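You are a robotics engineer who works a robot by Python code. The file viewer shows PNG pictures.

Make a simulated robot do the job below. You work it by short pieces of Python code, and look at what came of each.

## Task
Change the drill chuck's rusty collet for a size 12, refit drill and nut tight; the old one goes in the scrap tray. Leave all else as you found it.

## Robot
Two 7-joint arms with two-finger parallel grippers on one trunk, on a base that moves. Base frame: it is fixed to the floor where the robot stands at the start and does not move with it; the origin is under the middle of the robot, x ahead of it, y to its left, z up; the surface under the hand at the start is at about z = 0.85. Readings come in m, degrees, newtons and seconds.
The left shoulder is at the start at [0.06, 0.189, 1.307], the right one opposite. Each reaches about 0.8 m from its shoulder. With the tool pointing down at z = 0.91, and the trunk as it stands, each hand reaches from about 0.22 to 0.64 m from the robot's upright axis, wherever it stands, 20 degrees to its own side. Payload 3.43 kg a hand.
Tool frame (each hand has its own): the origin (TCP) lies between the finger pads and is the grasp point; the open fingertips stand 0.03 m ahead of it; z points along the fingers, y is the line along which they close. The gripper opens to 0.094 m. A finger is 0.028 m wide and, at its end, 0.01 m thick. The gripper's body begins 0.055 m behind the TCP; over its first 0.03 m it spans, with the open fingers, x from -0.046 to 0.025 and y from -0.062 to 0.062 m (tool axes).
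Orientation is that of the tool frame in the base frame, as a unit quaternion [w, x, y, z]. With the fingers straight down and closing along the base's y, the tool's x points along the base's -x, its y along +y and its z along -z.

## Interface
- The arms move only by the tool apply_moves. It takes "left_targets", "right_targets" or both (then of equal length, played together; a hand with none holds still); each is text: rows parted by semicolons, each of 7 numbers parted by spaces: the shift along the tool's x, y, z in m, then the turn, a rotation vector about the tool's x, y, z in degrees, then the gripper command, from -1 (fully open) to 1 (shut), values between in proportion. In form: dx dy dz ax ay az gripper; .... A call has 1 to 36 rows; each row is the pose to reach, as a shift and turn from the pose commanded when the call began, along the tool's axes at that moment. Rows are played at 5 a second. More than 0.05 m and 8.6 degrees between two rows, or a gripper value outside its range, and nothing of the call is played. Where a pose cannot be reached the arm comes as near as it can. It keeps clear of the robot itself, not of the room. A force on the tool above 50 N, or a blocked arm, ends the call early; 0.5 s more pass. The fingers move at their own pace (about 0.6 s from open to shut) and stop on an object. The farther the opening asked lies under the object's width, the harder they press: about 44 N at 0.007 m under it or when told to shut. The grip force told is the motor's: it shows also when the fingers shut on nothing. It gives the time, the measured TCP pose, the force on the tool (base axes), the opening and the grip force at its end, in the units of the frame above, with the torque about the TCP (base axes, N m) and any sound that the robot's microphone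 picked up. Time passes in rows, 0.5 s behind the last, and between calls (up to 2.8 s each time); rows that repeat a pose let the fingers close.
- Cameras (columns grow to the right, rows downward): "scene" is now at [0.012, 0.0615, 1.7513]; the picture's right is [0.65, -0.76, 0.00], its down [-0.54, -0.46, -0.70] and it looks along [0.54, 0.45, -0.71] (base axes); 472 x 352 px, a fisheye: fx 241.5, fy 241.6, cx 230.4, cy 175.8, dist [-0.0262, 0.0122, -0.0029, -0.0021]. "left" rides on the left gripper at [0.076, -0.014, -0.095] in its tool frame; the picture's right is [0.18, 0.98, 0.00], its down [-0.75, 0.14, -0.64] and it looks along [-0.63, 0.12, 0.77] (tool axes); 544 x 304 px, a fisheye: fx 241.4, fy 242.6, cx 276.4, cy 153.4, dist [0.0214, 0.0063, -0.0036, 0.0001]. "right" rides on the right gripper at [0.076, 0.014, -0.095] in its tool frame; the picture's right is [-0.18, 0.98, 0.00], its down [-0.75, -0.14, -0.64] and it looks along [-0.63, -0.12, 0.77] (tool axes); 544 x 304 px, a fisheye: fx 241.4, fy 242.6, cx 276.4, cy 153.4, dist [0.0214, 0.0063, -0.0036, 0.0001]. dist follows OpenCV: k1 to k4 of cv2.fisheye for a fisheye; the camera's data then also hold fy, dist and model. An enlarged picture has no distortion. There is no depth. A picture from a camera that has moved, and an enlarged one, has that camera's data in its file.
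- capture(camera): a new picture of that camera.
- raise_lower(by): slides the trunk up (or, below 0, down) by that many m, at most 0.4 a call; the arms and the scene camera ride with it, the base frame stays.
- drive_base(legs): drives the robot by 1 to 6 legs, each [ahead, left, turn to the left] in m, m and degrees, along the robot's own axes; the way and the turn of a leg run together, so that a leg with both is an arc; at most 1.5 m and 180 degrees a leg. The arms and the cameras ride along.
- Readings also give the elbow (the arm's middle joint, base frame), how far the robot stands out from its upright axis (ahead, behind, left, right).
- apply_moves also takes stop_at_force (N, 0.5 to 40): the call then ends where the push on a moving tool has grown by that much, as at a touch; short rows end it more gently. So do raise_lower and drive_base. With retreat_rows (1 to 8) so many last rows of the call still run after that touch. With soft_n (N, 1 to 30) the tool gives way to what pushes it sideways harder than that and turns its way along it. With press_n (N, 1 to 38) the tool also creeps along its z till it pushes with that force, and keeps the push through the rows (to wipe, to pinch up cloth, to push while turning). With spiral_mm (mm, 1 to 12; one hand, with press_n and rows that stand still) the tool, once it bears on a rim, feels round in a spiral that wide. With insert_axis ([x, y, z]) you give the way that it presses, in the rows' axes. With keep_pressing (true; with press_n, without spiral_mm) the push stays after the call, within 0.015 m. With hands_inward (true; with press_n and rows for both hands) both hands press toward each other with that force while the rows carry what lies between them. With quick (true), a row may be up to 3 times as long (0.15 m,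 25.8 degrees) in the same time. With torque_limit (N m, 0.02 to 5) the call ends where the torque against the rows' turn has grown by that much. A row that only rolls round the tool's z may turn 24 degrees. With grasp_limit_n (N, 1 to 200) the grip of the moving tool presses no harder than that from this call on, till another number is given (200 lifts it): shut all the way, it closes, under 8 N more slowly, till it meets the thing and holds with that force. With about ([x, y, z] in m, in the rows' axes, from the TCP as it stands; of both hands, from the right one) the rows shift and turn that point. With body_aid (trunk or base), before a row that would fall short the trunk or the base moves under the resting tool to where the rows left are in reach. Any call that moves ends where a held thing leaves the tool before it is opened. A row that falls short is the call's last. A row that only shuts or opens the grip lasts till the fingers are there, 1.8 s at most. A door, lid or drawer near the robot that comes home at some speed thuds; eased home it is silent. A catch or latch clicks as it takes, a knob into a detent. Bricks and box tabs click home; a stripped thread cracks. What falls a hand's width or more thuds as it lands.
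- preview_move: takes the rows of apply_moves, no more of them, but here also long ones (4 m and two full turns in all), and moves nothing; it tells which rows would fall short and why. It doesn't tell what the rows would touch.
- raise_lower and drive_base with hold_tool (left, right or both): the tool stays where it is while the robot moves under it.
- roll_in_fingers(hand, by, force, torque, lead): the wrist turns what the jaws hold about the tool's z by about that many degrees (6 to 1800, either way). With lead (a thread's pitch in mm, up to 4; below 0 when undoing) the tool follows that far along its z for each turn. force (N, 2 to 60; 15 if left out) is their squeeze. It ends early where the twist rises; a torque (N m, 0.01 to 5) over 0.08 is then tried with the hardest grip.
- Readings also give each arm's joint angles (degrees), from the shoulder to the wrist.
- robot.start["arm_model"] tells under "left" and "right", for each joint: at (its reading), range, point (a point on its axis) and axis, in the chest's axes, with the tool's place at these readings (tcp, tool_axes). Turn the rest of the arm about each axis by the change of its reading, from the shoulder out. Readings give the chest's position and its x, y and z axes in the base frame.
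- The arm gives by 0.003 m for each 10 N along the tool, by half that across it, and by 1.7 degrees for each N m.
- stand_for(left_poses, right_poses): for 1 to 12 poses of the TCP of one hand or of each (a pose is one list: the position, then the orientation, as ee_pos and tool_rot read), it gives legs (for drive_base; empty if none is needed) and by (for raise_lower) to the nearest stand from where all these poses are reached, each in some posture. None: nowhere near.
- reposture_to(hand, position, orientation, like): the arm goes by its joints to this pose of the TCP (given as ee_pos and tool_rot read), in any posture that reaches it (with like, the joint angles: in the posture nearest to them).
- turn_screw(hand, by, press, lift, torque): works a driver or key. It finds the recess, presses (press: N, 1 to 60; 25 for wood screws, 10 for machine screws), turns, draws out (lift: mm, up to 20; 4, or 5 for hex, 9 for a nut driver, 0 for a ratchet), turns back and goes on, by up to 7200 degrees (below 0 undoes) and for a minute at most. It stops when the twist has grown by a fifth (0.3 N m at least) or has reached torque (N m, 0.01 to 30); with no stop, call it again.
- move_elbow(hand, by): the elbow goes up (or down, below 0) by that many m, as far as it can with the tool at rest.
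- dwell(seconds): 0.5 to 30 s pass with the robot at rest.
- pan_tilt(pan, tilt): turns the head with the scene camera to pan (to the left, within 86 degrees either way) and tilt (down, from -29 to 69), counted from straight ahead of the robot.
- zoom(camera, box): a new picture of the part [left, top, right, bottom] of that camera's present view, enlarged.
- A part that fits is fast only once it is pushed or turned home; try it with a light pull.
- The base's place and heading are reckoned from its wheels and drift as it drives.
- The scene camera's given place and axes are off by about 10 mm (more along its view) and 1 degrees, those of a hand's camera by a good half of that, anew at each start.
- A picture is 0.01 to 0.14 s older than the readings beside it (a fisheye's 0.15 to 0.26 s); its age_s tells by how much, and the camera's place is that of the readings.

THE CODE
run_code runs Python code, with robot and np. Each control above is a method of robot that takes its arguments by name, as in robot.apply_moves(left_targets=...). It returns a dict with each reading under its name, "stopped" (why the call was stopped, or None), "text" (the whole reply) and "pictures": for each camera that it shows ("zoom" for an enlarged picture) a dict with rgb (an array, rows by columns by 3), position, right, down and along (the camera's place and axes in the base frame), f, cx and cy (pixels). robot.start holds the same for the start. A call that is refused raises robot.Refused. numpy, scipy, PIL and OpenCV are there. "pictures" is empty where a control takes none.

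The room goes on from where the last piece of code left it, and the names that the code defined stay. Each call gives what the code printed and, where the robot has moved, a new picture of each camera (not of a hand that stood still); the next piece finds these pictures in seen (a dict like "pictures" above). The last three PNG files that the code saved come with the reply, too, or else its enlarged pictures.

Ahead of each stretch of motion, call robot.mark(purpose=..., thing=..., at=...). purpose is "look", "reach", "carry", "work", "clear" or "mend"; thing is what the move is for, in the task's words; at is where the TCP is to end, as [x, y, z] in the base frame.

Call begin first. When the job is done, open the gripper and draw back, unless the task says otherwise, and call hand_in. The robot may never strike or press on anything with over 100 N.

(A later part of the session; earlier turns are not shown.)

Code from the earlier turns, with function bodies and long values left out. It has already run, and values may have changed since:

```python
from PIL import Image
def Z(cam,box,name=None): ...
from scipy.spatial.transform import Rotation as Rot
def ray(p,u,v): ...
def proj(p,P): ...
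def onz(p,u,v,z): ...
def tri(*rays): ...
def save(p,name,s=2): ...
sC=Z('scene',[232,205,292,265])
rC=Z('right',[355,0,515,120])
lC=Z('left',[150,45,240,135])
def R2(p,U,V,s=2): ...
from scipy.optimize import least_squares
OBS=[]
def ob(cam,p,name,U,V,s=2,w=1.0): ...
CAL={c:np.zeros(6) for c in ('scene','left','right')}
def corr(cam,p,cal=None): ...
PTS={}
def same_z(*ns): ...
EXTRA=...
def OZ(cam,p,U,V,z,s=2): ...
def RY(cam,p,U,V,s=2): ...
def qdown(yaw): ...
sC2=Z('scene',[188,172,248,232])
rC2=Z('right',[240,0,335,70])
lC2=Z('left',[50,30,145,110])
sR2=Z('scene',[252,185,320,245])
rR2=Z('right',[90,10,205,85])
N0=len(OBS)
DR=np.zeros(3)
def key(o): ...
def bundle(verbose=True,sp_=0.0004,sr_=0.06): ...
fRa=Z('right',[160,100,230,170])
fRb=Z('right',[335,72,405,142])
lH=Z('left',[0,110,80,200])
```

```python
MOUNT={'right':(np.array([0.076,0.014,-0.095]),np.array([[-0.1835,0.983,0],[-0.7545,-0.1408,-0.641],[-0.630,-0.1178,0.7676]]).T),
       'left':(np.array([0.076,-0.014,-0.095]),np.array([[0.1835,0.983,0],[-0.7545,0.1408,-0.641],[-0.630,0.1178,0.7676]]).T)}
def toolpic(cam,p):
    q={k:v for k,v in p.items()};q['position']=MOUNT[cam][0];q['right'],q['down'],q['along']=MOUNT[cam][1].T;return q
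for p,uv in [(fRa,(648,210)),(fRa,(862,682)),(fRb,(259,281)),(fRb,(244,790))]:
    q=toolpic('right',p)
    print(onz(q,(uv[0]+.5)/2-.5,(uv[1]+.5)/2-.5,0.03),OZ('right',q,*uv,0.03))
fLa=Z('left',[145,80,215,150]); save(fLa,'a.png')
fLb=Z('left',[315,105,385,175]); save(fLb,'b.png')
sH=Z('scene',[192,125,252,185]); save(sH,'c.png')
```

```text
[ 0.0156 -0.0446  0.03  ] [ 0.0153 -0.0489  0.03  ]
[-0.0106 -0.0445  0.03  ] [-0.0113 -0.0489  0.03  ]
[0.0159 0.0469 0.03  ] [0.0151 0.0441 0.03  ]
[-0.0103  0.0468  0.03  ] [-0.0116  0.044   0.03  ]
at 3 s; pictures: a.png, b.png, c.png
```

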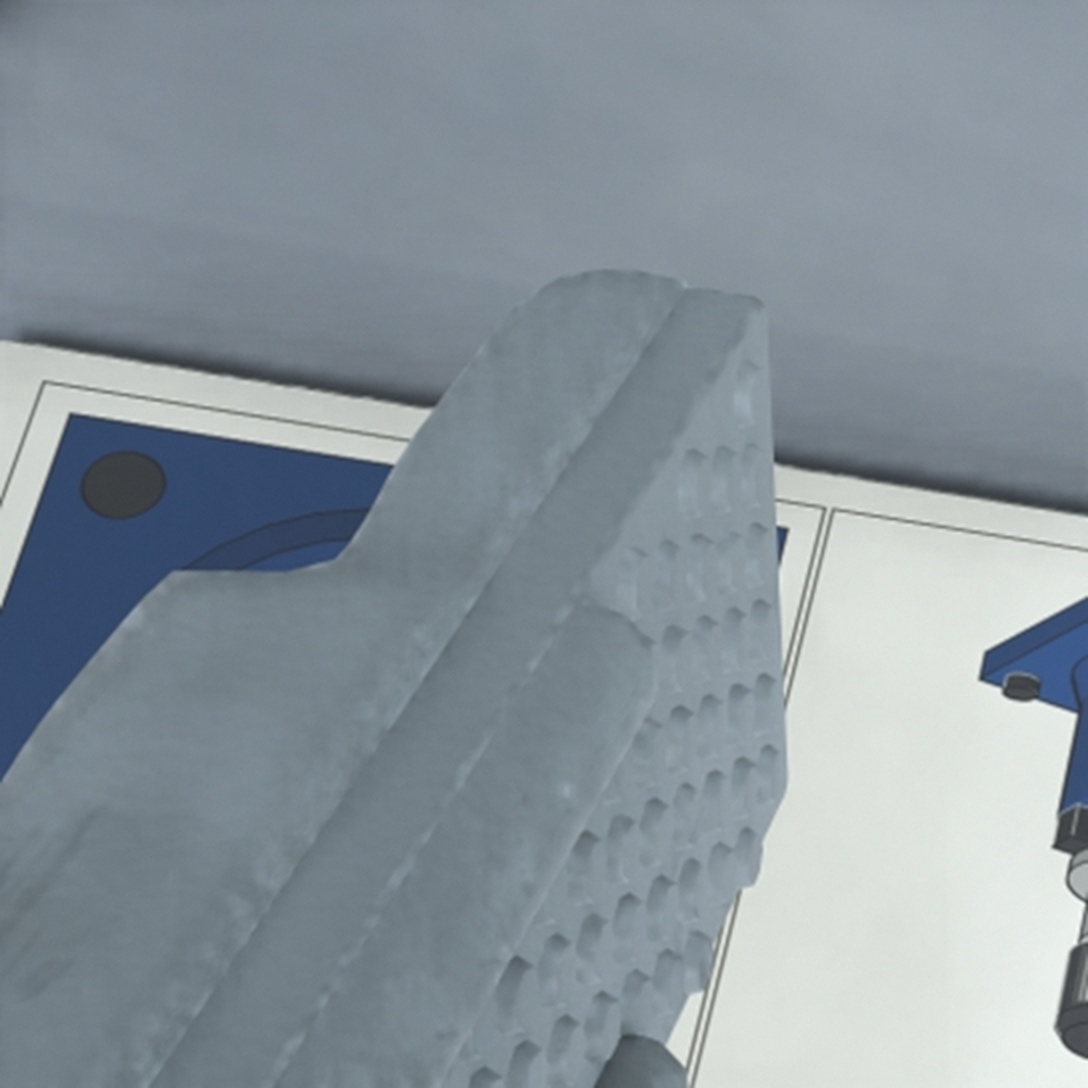

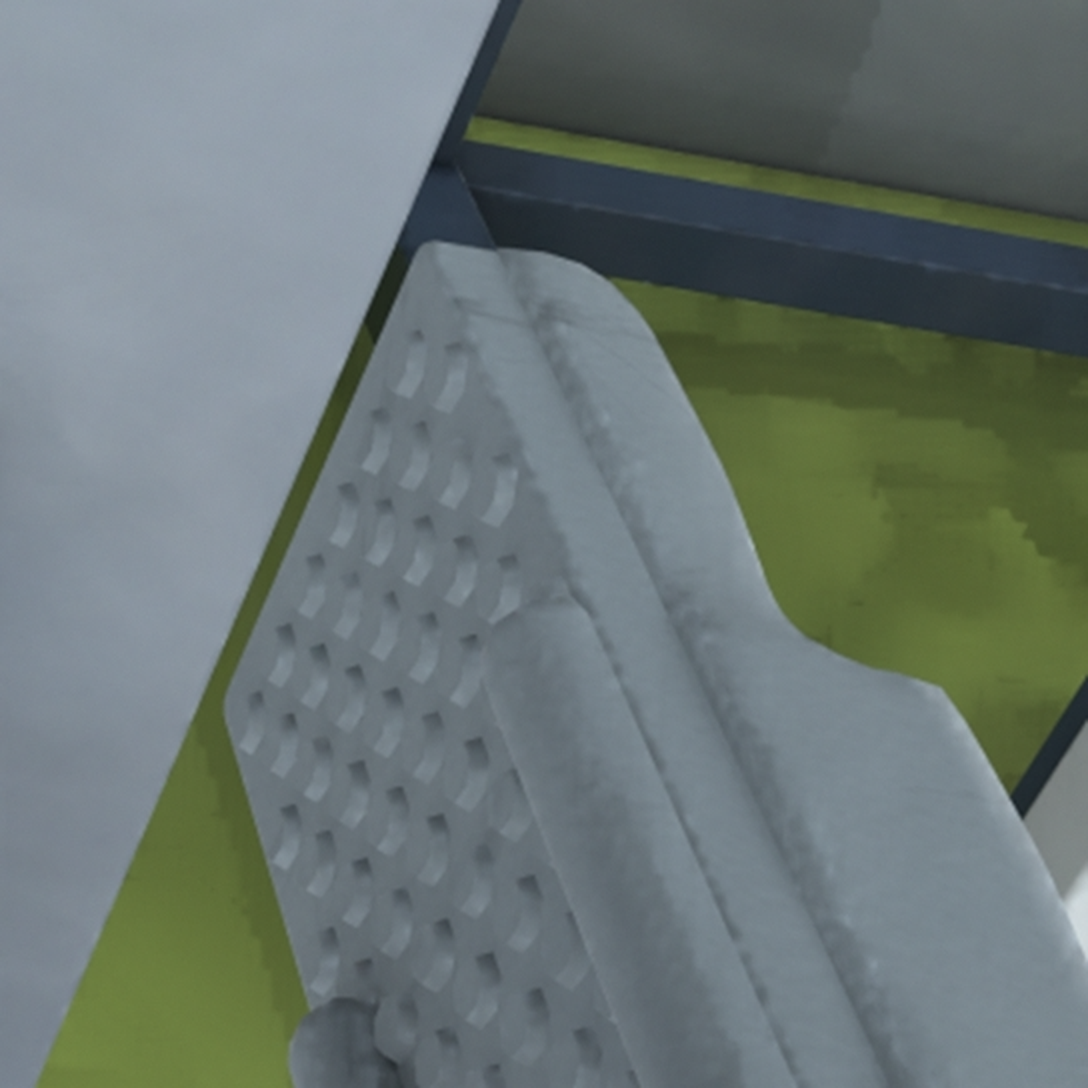

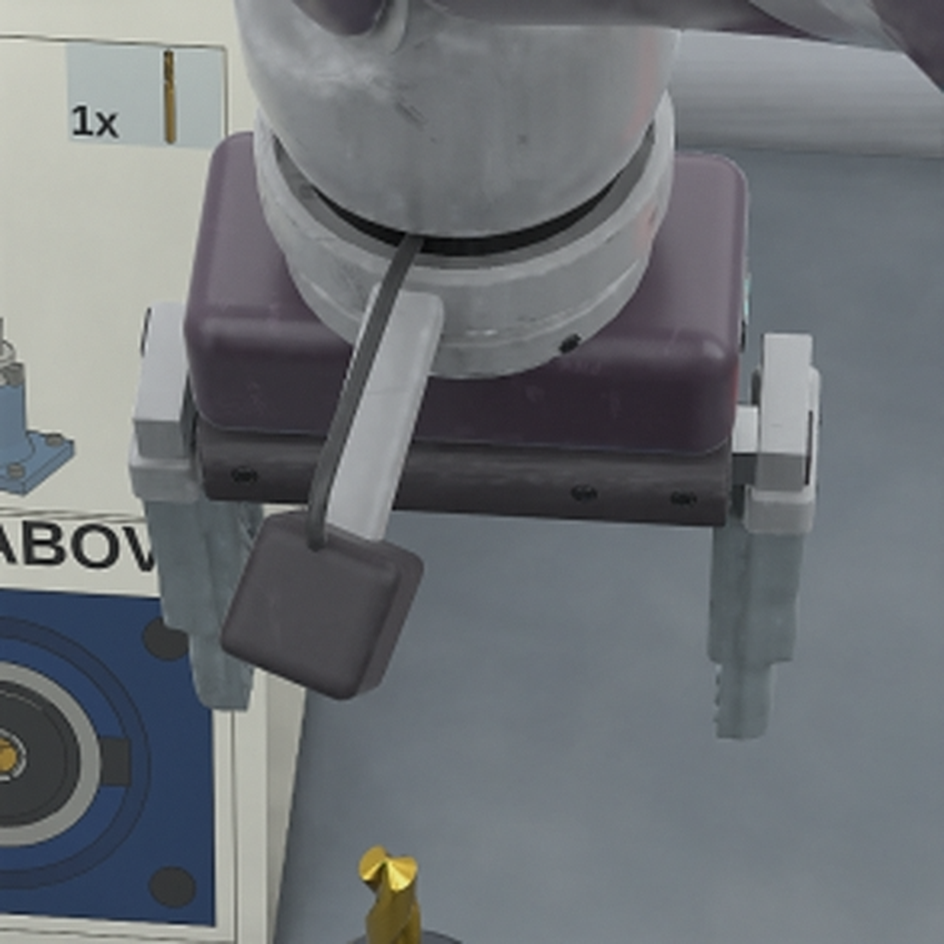

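```python
FT=[('right',fRa,(648,210),(1,-1)),('right',fRa,(862,682),(-1,-1)),('right',fRb,(259,281),(1,1)),('right',fRb,(244,790),(-1,1)),
    ('left',fLa,(766,298),(1,-1)),('left',fLa,(788,790),(-1,-1)),('left',fLb,(421,240),(1,1)),('left',fLb,(222,708),(-1,1))]
FTd=[(c,MOUNT[c][1].T@R2(toolpic(c,p),*uv)[1],s) for c,p,uv,s in FT]
ob('scene',sH,'ft',0,0,w=0);PTS['ft']=np.array([0.0135,0.047,0.03])
def ftc(P):
    a,b,z=P['ft'];r=[(a-0.0135)/0.0007,(b-0.047)/0.0007,(z-0.03)/0.0005]
    for c,d,s in FTd:
        cal=P['_cal'][c];o=MOUNT[c][0]+MOUNT[c][1]@cal[:3];dd=MOUNT[c][1]@Rot.from_rotvec(cal[3:]).apply(d)
        r+=list(np.cross(np.array([s[0]*a,s[1]*b,z])-o,dd)/0.0005)
    return r
EXTRA.append(ftc)
def Rq(q): return Rot.from_quat([q[1],q[2],q[3],q[0]])
ob('scene',sH,'f1',249,710);ob('scene',sH,'f2',717,738)
T0=np.array([0.468,0.265,1.1737]);Q0=Rq([-0.001,-0.15,0.989,-0.002])
PTS['f1']=T0+Q0.apply([.0135,.047,.03]);PTS['f2']=T0+Q0.apply([.0135,-.047,.03])
EXTRA.append(lambda P:np.r_[P['f1']-T0-Q0.apply(P['ft']),P['f2']-T0-Q0.apply(P['ft']*[1,-1,1])]/0.001)
bundle(sp_=0.0009,sr_=0.1)
from PIL import ImageDraw
def overlay(cam,p,circles,name,s=2,pts=()):
    q=corr(cam,p);im=Image.fromarray(p['rgb']);im=im.resize((im.width*s,im.height*s),Image.LANCZOS);d=ImageDraw.Draw(im)
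    for c,rad in circles:
        for t in np.linspace(0,2*np.pi,72,endpoint=False):
            u,v=(proj(q,np.array(c)+rad*np.array([np.cos(t),np.sin(t),0]))+.5)*s-.5
            d.ellipse([u-1,v-1,u+1,v+1],fill=(0,255,0))
    for P in pts:
        u,v=(proj(q,P)+.5)*s-.5;d.line([u-8,v,u+8,v],fill=(255,0,0));d.line([u,v-8,u,v+8],fill=(255,0,0))
    im.save(name)
n=PTS['nut'];ez=np.array([0,0,1.])
cs=[(n,.009),(n,.021),(n-.004*ez,.025),(n-.034*ez,.025)]
overlay('left',lC2,cs,'a.png',pts=[PTS['tip']]);overlay('right',rC2,cs,'b.png',pts=[PTS['tip']])
```

```text
cost 78.6 drift [ 0.0002 -0.0004 -0.0013]
scene [-2.2  0.7 -8.5] [-0.22 -0.15 -0.56] +- [1.8 1.7 2.5] [0.13 0.14 0.12]
left [ 5.  -1.8 -5.4] [0.08 0.37 0.13] +- [0.4 0.5 1.6] [0.11 0.12 0.11]
right [-1.1  2.6 -3. ] [-0.11  0.14  0.23] +- [0.4 0.5 1.6] [0.1  0.12 0.11]
FL [0.4626 0.3376 0.8698] +- [1.1 0.7 2. ]
FR [0.4929 0.2386 0.8698] +- [1.2 0.7 2. ]
NL [0.3829 0.3131 0.8699] +- [1.1 0.7 2. ]
NR [0.4133 0.2144 0.87  ] +- [1.1 0.7 2. ]
c10 [0.4984 0.1073 0.8948] +- [1.3 0.9 2. ]
c12 [0.5155 0.0505 0.8948] +- [1.4 1.  2. ]
c8 [ 0.5332 -0.0066  0.8947] +- [1.5 1.1 2. ]
f1 [0.4409 0.3054 1.1433] +- [0.7 0.7 1. ]
f2 [0.4686 0.2149 1.1434] +- [0.7 0.6 1. ]
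ft [0.0136 0.0472 0.0301] +- [0.2 0.5 0.5]
hole [ 0.5505 -0.0636  0.8719] +- [1.6 1.3 2.1]
kFL [0.5146 0.1436 0.8719] +- [1.3 0.8 2.1]
kFR [ 0.5845 -0.0836  0.8719] +- [1.6 1.4 2.1]
kNL [0.444  0.1221 0.8718] +- [1.2 0.8 2.1]
kNR [ 0.5135 -0.1052  0.8719] +- [1.5 1.4 2.1]
l10a [0.45   0.1156 0.872 ] +- [1.2 0.8 2.1]
l10b [0.4712 0.122  0.872 ] +- [1.2 0.8 2.1]
lDa [ 0.5155 -0.0976  0.8719] +- [1.5 1.4 2.1]
lDb [ 0.5369 -0.091   0.8719] +- [1.6 1.4 2.1]
nut [0.4377 0.276  1.0398] +- [1.1 0.6 1.7]
tip [0.4381 0.2758 1.1053] +- [1.1 0.6 1.6]
  big 5 right NL 2.5
  big 8 right tip 2.6
  big 9 right nut 3.5
  big 57 right nut 2.7
  big 61 left tip 2.7
  big 62 left nut 3.1
at 3 s; pictures: a.png, b.png
```

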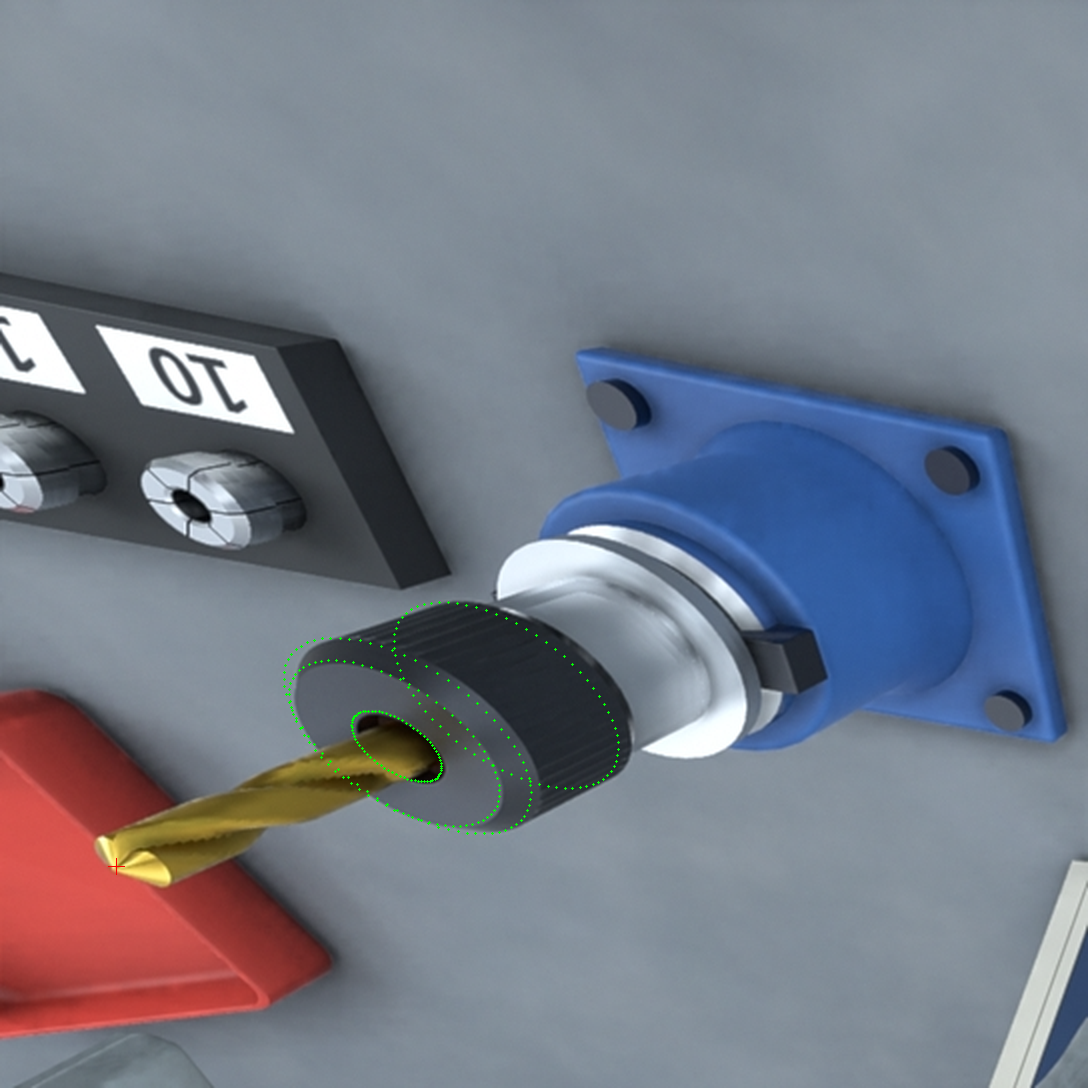

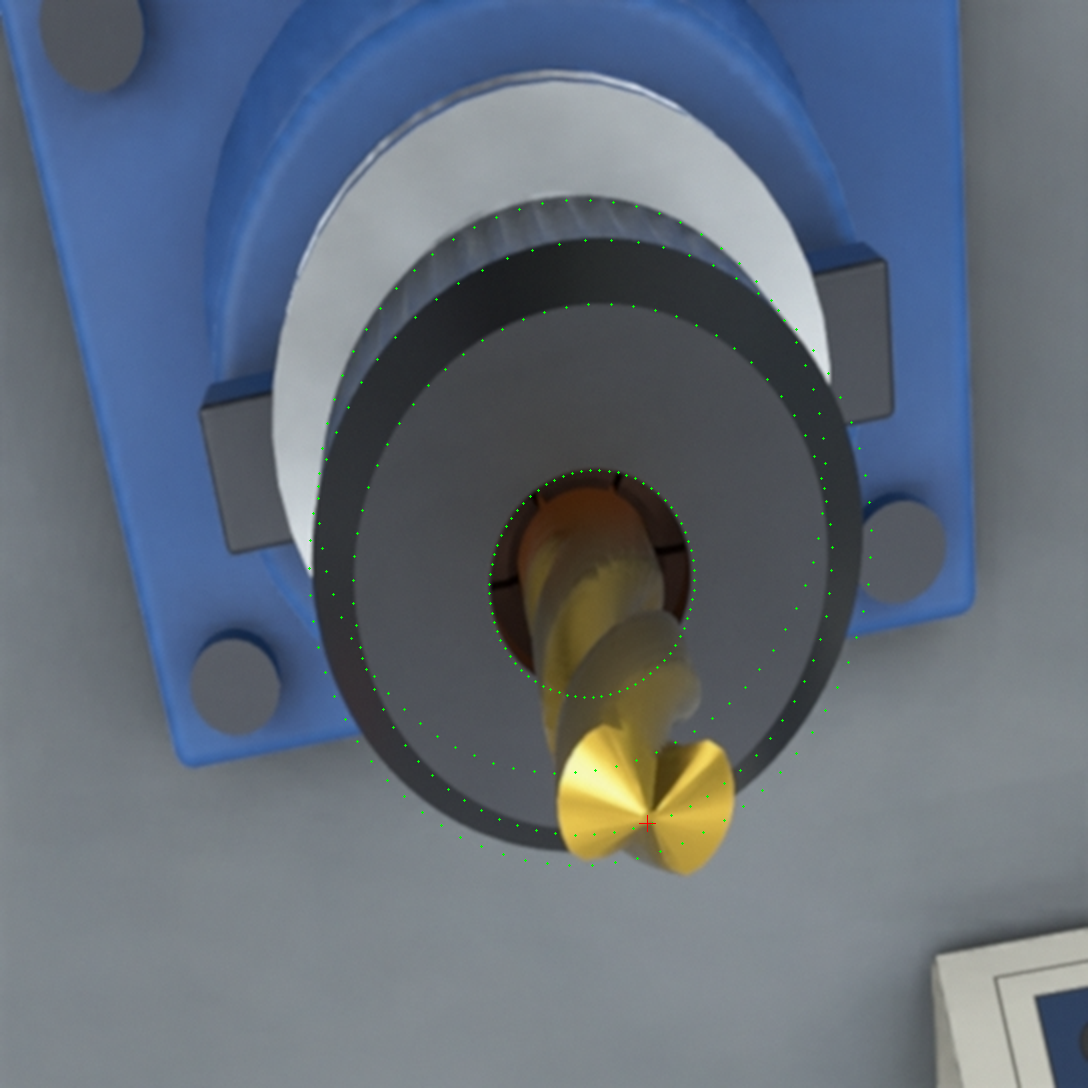

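```python
from scipy.spatial.transform import Slerp
def Rd(yaw): return Rq(qdown(yaw))
def G(w): return float(np.clip(1-2*w/0.0942,-1,1))
CMD={'right':[np.array([0.468,0.265,1.1735]),Rq([-0.001,-0.15,0.989,-0.0015]),-1.0],
     'left':[np.array([0.2408,0.5725,1.2482]),Rq([-0.0005,-0.150,0.989,-0.001]),-1.0]}
LOG=[]
def show(r,hands=('right',)):
    LOG.append(r)
    print('t',r['t'],'stopped:',r['stopped'],'chest',r['chest position'])
    for h in hands:
        R=Rq(r[h+'_tool_rot']);z=R.apply([0,0,1]);y=R.apply([0,1,0])
        print(' ',h,'pos',r[h+'_ee_pos'],'cmd',CMD[h][0],'yaw %.1f'%np.degrees(np.arctan2(-y[0],y[1])),'tilt',np.degrees(z[:2]).round(2),'\n    F',r[h+'_wrist_force'],'M',r[h+'_moment'],'w',r[h+'_grip_width'],'gf',r[h+'_grip_force'],'q',r[h+'_joint angles'])
    std=('t:','left_','right_','trunk','robot x','stands','chest','head')
    for l in r['text'].split('\n'):
        if not l.startswith(std): print('  >',l)
def path(h,wps,step=0.03,dang=8.0,ease=True,rnd=0.0):
    """wps: (pos,Rot or None,grip or None); returns poses per row"""
    p,R,g=CMD[h];K=[(p,R,g)]
    for w in wps:
        p=np.array(w[0],float) if w[0] is not None else p;R=w[1] if w[1] is not None else R;g=w[2] if w[2] is not None else g;K.append((p,R,g))
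    L=np.array([max(np.linalg.norm(b[0]-a[0])/step,np.degrees((a[1].inv()*b[1]).magnitude())/dang,1e-3) for a,b in zip(K,K[1:])])
    S=np.r_[0,np.cumsum(L)]
    n=int(np.ceil(S[-1]))+(2 if ease else 0)
    v=np.ones(n)
    if ease and n>=4: v[0]=v[-1]=.35;v[1]=v[-2]=.75
    s=np.minimum(np.cumsum(v)/v.sum()*S[-1],S[-1])
    P=np.array([k[0] for k in K]);sl=Slerp(S,Rot.concatenate([k[1] for k in K]))
    def pos(t):
        w=min(rnd/step,t,S[-1]-t);ts=t+np.linspace(-w,w,9)
        return np.array([np.interp(ts,S,P[:,i]).mean() for i in range(3)])
    return [(pos(t),sl(t),float(np.interp(t,S,[k[2] for k in K]))) for t in s]
def rows(h,poses):
    p0,R0,_=CMD[h]
    return '; '.join(' '.join('%.5f'%x for x in [*R0.inv().apply(p-p0),*np.degrees((R0.inv()*R).as_rotvec()),g]) for p,R,g in poses)
def play(right=None,left=None,preview=False,**kw):
    D={h:list(v) for h,v in (('right',right),('left',left)) if v}
    n=max(map(len,D.values()))
    for h in D: D[h]+= [D[h][-1]]*(n-len(D[h]))
    a={h+'_targets':rows(h,D[h]) for h in D}
    if preview:
        print(n,'rows',robot.preview_move(**a)['text']);return
    r=robot.apply_moves(**a,**kw)
    for h in D:
        CMD[h]=list(D[h][-1])
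        if r['stopped'] or 'press_n' in kw or 'soft_n' in kw:
            CMD[h][0]=np.array(r[h+'_ee_pos']);CMD[h][1]=Rq(r[h+'_tool_rot'])
    show(r,tuple(D));return r
AX=np.array([0.4378,0.276])
robot.mark(purpose="reach",thing="chuck nut",at=[0.4378,0.276,1.054])
ps=path('right',[([*AX,1.15],Rd(17.2),G(.085)),([*AX,1.08],None,G(.068))],step=0.025,rnd=0.01)
play(right=ps,preview=True)
r=play(right=ps)
pa=Z('right',[205,60,365,220]);overlay('right',pa,[(n,.009),(n,.021),(n-.005*ez,.0245)],'a.png',pts=[PTS['tip']])
pb=Z('left',[30,65,110,145]);save(pb,'b.png')
```

```text
7 rows every row is in reach
t 6.0 stopped: None chest [0.0932, 0.0932, 1.3058]
  right pos [0.4373, 0.2739, 1.0814] cmd [0.4378 0.276  1.08  ] yaw 17.1 tilt [-0.11 -0.02] 
    F [-0.2, 0.7, -0.2] M [0.04, 0.02, 0.03] w 0.0667 gf 0.1 q [-38.8, 23.7, 43.2, 76.0, 0.3, 37.1, 38.6]
  > right joints allow a turn about the tool's z of: [130.0, -210.0]
at 6 s; pictures: scene, right, a.png, b.png
```

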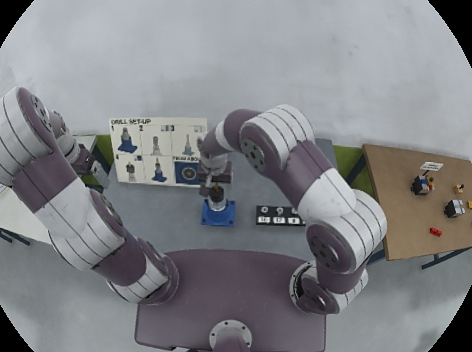

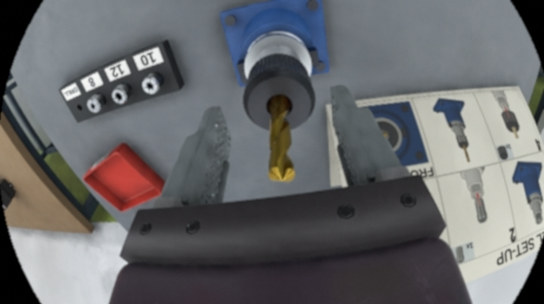

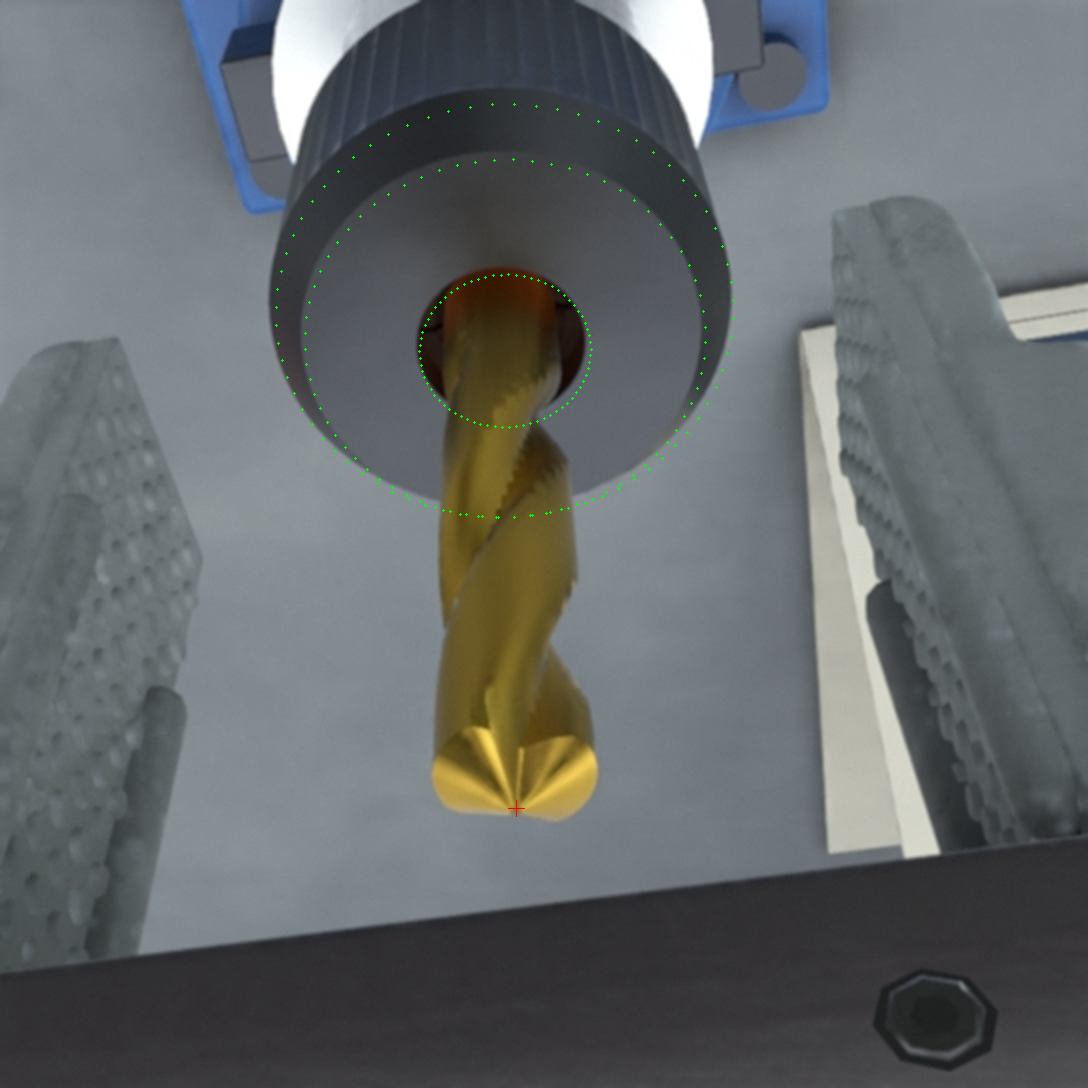

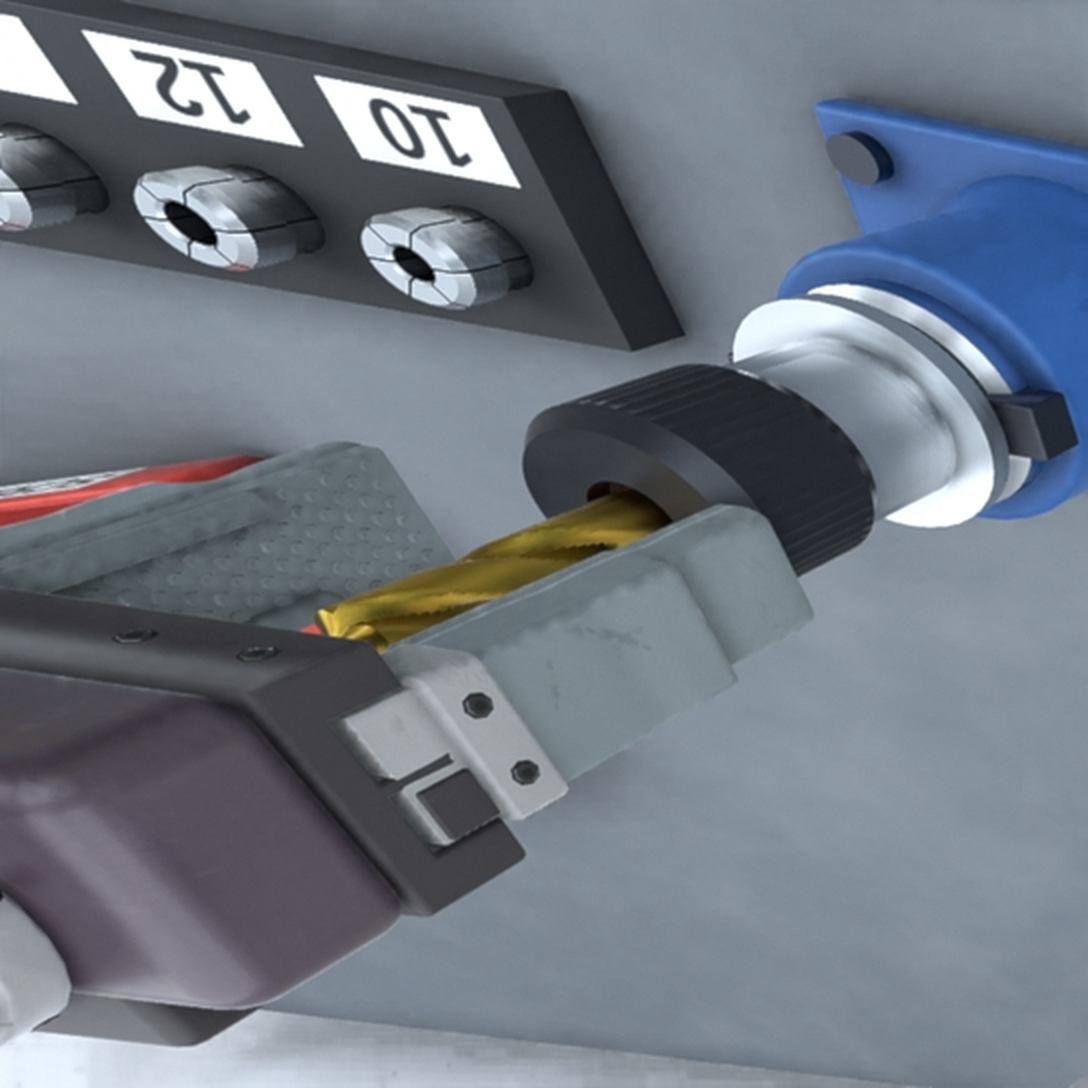

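```python
from scipy.ndimage import map_coordinates,gaussian_filter
def projN(q,P):
    d=np.asarray(P)-q['position'];c=np.stack([d@q['right'],d@q['down'],d@q['along']],-1)
    return np.stack([q['cx']+q['f']*c[...,0]/c[...,2],q['cy']+q['f']*c[...,1]/c[...,2]],-1)
def fitc(cam,p,c,rad,arcs=((0,360),),win=0.0015,fix=None):
    """circle in a plane z=c[2]; fix=None: fit x,y,r; fix='r': fit x,y,z"""
    q=corr(cam,p);g=gaussian_filter(p['rgb'].astype(float),(1,1,0));c=np.array(c,float)
    t=np.radians(np.concatenate([np.arange(a,b,3) for a,b in arcs]));e=np.c_[np.cos(t),np.sin(t),0*t]
    r_=rad
    for w in (win,win*.6,win*.35):
        s=np.linspace(-w,w,41);P=c+e[:,None]*(r_+s)[None,:,None];uv=projN(q,P)
        I=np.stack([map_coordinates(g[...,k],[uv[...,1],uv[...,0]],order=1,mode='nearest') for k in range(3)],-1)
        D=np.linalg.norm(np.gradient(I,axis=1),axis=-1);k=D.argmax(1);E=P[np.arange(len(t)),k]
        o=least_squares(lambda x:(np.linalg.norm(E[:,:2]-x[:2],axis=1)-x[2])*1000,[c[0],c[1],r_],loss='cauchy',f_scale=0.1,x_scale=0.001)
        c[:2]=o.x[:2];r_=o.x[2]
    inl=np.mean(np.abs(o.fun)<0.15)
    if fix=='r': c=q['position']+(c-q['position'])*rad/r_;r_=rad
    return c,round(r_,5),round(inl,2)
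tp=toolpic('right',pa)
for z in (0.040,0.042,0.044):
    print(z,fitc('right',tp,[0,0,z],.021),fitc('right',tp,[0,0,z],.009,arcs=((-130,130),)),fitc('right',tp,[0,0,z+.005],.025,arcs=((-100,100),)))
print('tip',[OZ('right',tp,517,809,z) for z in (-0.026,-0.024,-0.022)])
print('far view',fitc('right',rC2,n,.021),fitc('right',rC2,n-.005*ez,.025),fitc('left',lC2,n,.021))
print('world',fitc('right',pa,n,.021),pa['position']-Rd(17.1).apply(MOUNT['right'][0]))
pa2=Z('right',[50,30,190,130]);save(pa2,'a.png')
pa3=Z('right',[210,0,340,110]);save(pa3,'b.png')
```

```text
0.04 (array([0.0003, 0.0013, 0.04  ]), np.float64(0.02065), np.float64(0.75)) (array([0.0004, 0.0013, 0.04  ]), np.float64(0.00871), np.float64(0.99)) (array([0.0008, 0.0014, 0.045 ]), np.float64(0.02435), np.float64(0.88))
0.042 (array([-0.0008,  0.0011,  0.042 ]), np.float64(0.02094), np.float64(0.76)) (array([-0.0007,  0.0011,  0.042 ]), np.float64(0.00883), np.float64(0.99)) (array([-0.0003,  0.0012,  0.047 ]), np.float64(0.02469), np.float64(0.91))
0.044 (array([-0.0019,  0.001 ,  0.044 ]), np.float64(0.02124), np.float64(0.74)) (array([-0.0018,  0.001 ,  0.044 ]), np.float64(0.00896), np.float64(0.98)) (array([-0.0013,  0.001 ,  0.049 ]), np.float64(0.02503), np.float64(0.88))
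tip [array([ 0.0004,  0.0015, -0.026 ]), array([-0.0017,  0.0012, -0.024 ]), array([-0.0038,  0.0009, -0.022 ])]
far view (array([0.4374, 0.2758, 1.0398]), np.float64(0.02075), np.float64(0.89)) (array([0.4372, 0.2757, 1.0348]), np.float64(0.02454), np.float64(0.86)) (array([0.438 , 0.2767, 1.0398]), np.float64(0.0209), np.float64(0.45))
world (array([0.4368, 0.2754, 1.0398]), np.float64(0.02089), np.float64(0.74)) [0.4369 0.2741 1.0817]
at 6 s; pictures: a.png, b.png
```

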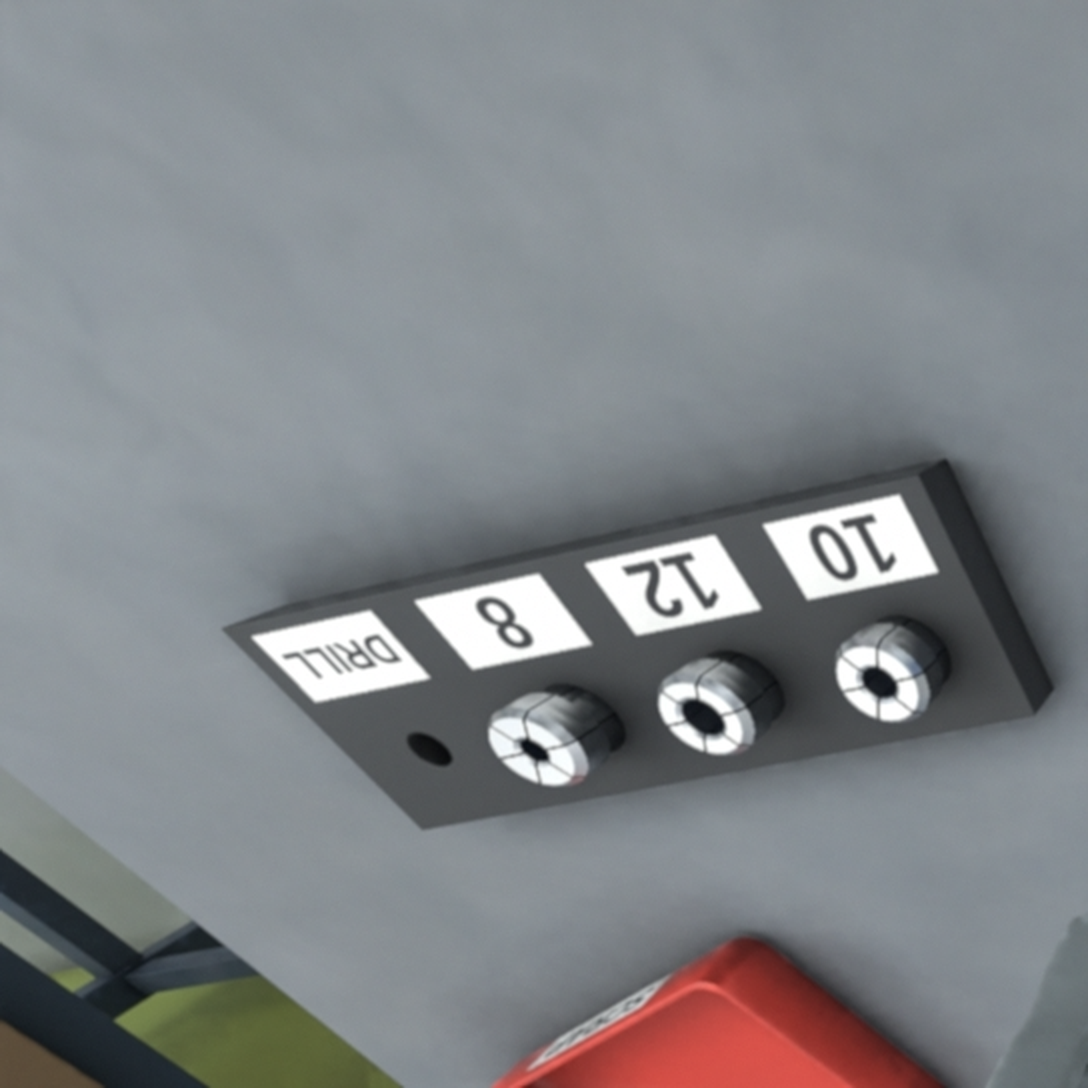

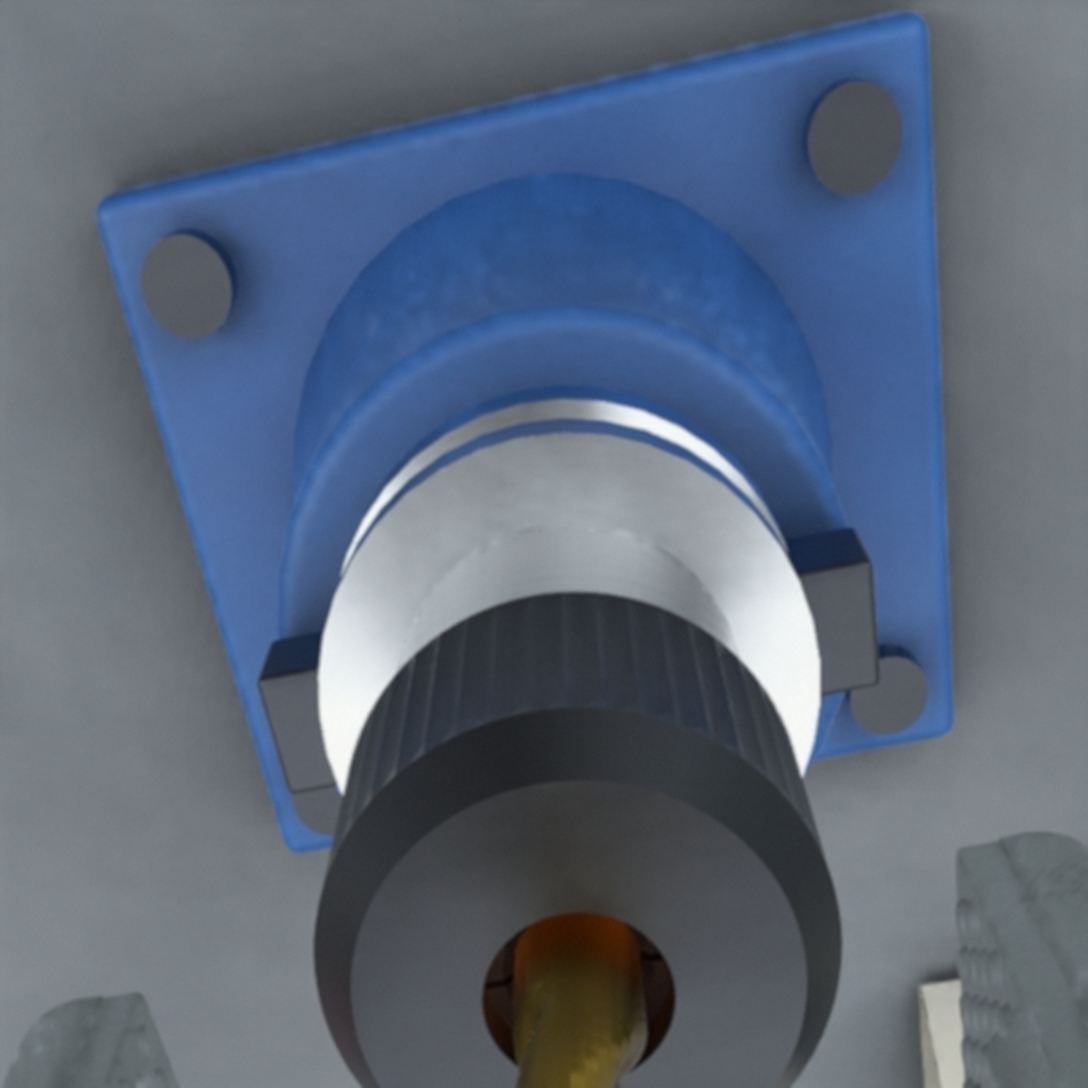

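```python
for nm,uv in dict(c10=(880,682),c12=(702,716),c8=(534,748),hole=(430,749),kFL=(1035,713),kFR=(424,829),kNR=(221,629),kNL=(917,473),l10a=(899,492),l10b=(940,573),lDa=(251,635),lDb=(317,703)).items(): ob('right',pa2,nm,*uv)
for nm,uv in dict(NL=(857,139),NR=(187,287),FL=(889,695)).items(): ob('right',pa3,nm,*uv)
CMD['right'][0]=np.array([0.4372,0.2745,1.0812])
AX=np.array([0.4371,0.2757])
r=play(right=path('right',[([*AX,1.054],Rd(17.2),G(.060))],step=0.007),stop_at_force=5)
pg0=Z('right',[205,50,365,210]);tp=toolpic('right',pg0)
print(fitc('right',tp,[0,0,.014],.0208,arcs=((-130,130),),fix='r'))
if not r['stopped']:
    robot.mark(purpose="work",thing="chuck nut",at=[*map(float,AX),1.056])
    r=robot.roll_in_fingers(hand='right',by=-360,force=44,torque=2.5,lead=-1.5)
    show(r)
pg1=Z('right',[205,50,365,210]);save(pg0,'a.png');save(pg1,'b.png')
```

```text
t 7.8 stopped: None chest [0.0933, 0.0933, 1.3058]
  right pos [0.4367, 0.2748, 1.0551] cmd [0.4371 0.2757 1.054 ] yaw 17.1 tilt [ 0.13 -0.1 ] 
    F [1.1, -0.3, 0.2] M [0.0, -0.01, 0.03] w 0.0608 gf 0.2 q [-39.2, 27.4, 44.3, 74.3, -0.3, 33.9, 39.4]
  > right joints allow a turn about the tool's z of: [130.0, -210.0]
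(array([-0.0007, -0.    ,  0.0154]), 0.0208, np.float64(0.89))
t 18.6 stopped: None chest [0.0932, 0.0932, 1.3058]
  right pos [0.4369, 0.2765, 1.0589] cmd [0.4371 0.2757 1.054 ] yaw -163.0 tilt [-0.08 -0.24] 
    F [0.0, -0.2, -0.1] M [-0.01, -0.01, 0.0] w 0.0747 gf 0.0 q [-39.1, 29.3, 39.9, 77.2, 0.0, 33.8, -140.6]
  > fingers rolled: -360.0
  > strokes: 3
at 19 s; pictures: scene, right, a.png, b.png
```

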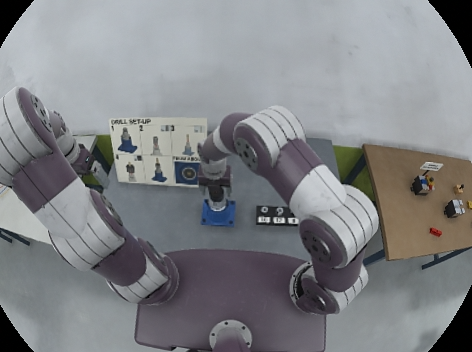

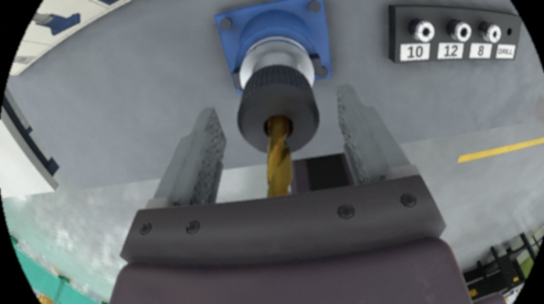

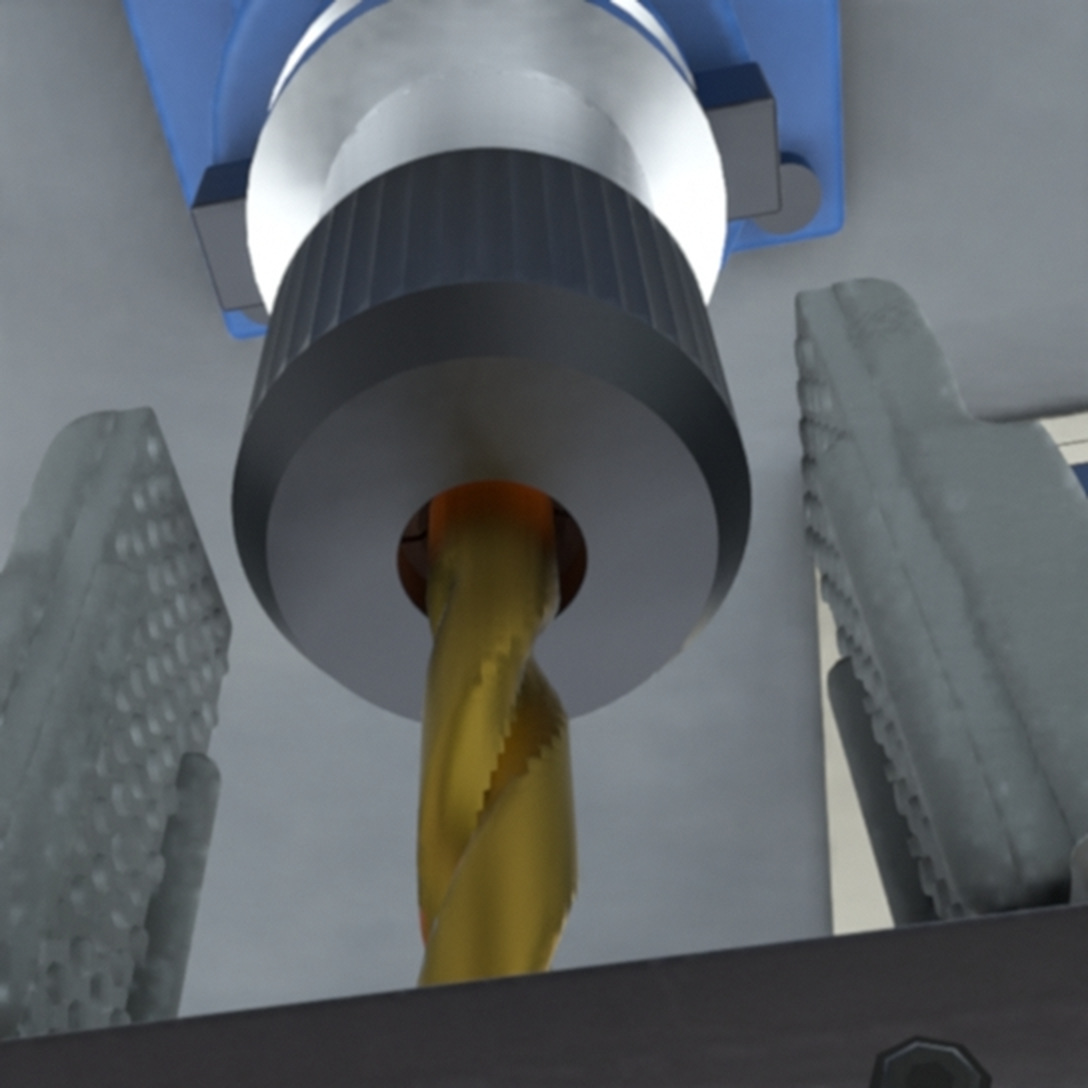

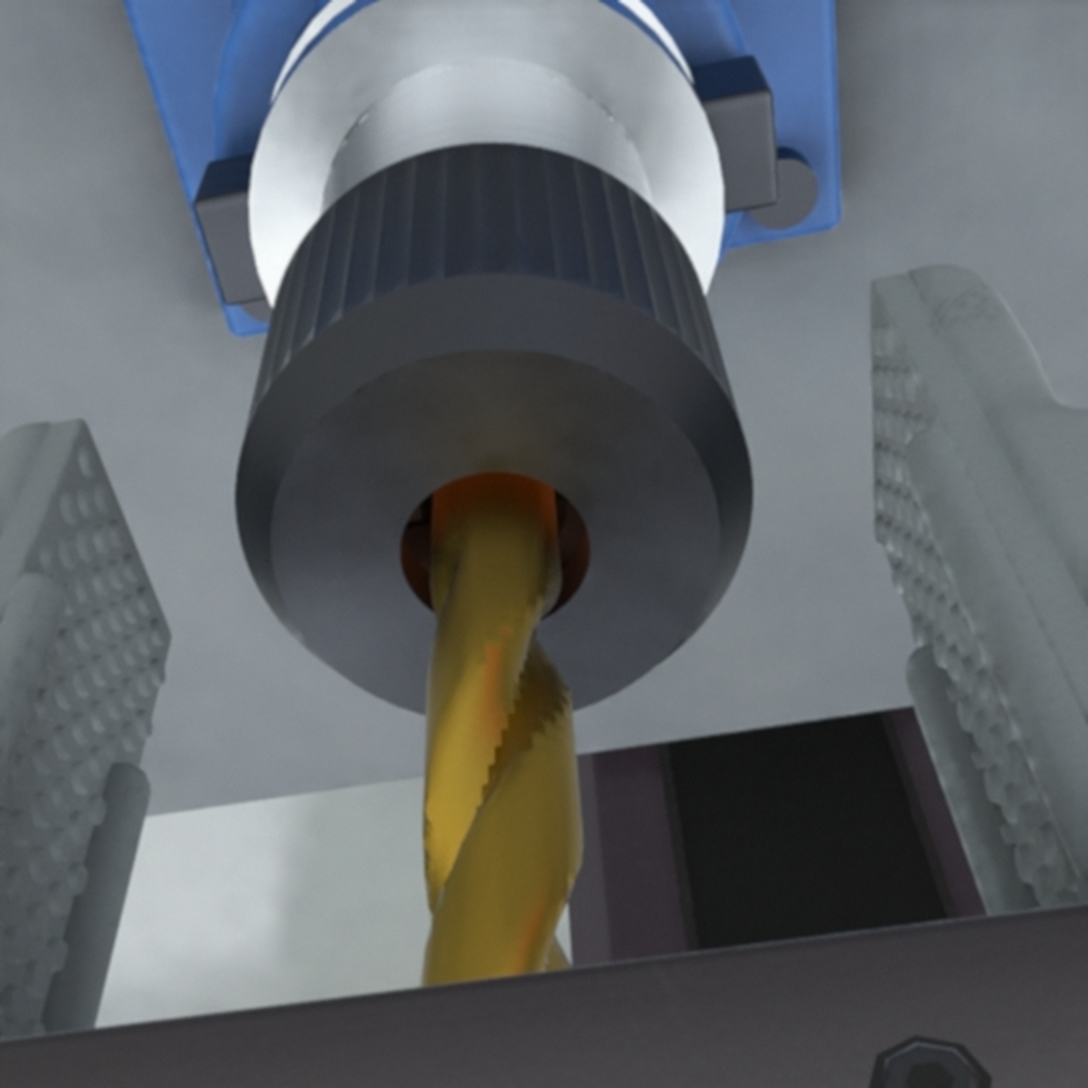

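```python
tp=toolpic('right',pg1)
print(fitc('right',tp,[0,0,.015],.0208,arcs=((-130,130),),fix='r'))
for p in (pg0,pg1):
    tp=toolpic('right',p)
    print('outer',fitc('right',tp,[0,0,.020],.0246,arcs=((-90,90),),fix='r'),'hole',fitc('right',tp,[0,0,.015],.00877,arcs=((-120,120),),fix='r'))
pb1=Z('left',[30,65,110,145]);save(pb1,'a.png')
Image.fromarray(np.dstack([pb['rgb'][...,1],pb1['rgb'][...,1],pb1['rgb'][...,1]])[120:330,300:510]).resize((1050,1050),Image.LANCZOS).save('b.png')
q=corr('left',pb1);print(proj(q,[.4371-.024,.2757,1.004])-proj(q,[.4371-.024,.2757,1.003]))
```

```text
(array([-0.0005,  0.0003,  0.0163]), 0.0208, np.float64(0.76))
outer (array([-0.0003,  0.    ,  0.0209]), 0.0246, np.float64(0.77)) hole (array([-0.0006, -0.    ,  0.0153]), 0.00877, np.float64(1.0))
outer (array([-0.0001,  0.0003,  0.022 ]), 0.0246, np.float64(0.7)) hole (array([-0.0003,  0.0003,  0.0161]), 0.00877, np.float64(1.0))
[-1.6555  0.5826]
at 19 s; pictures: a.png, b.png
```

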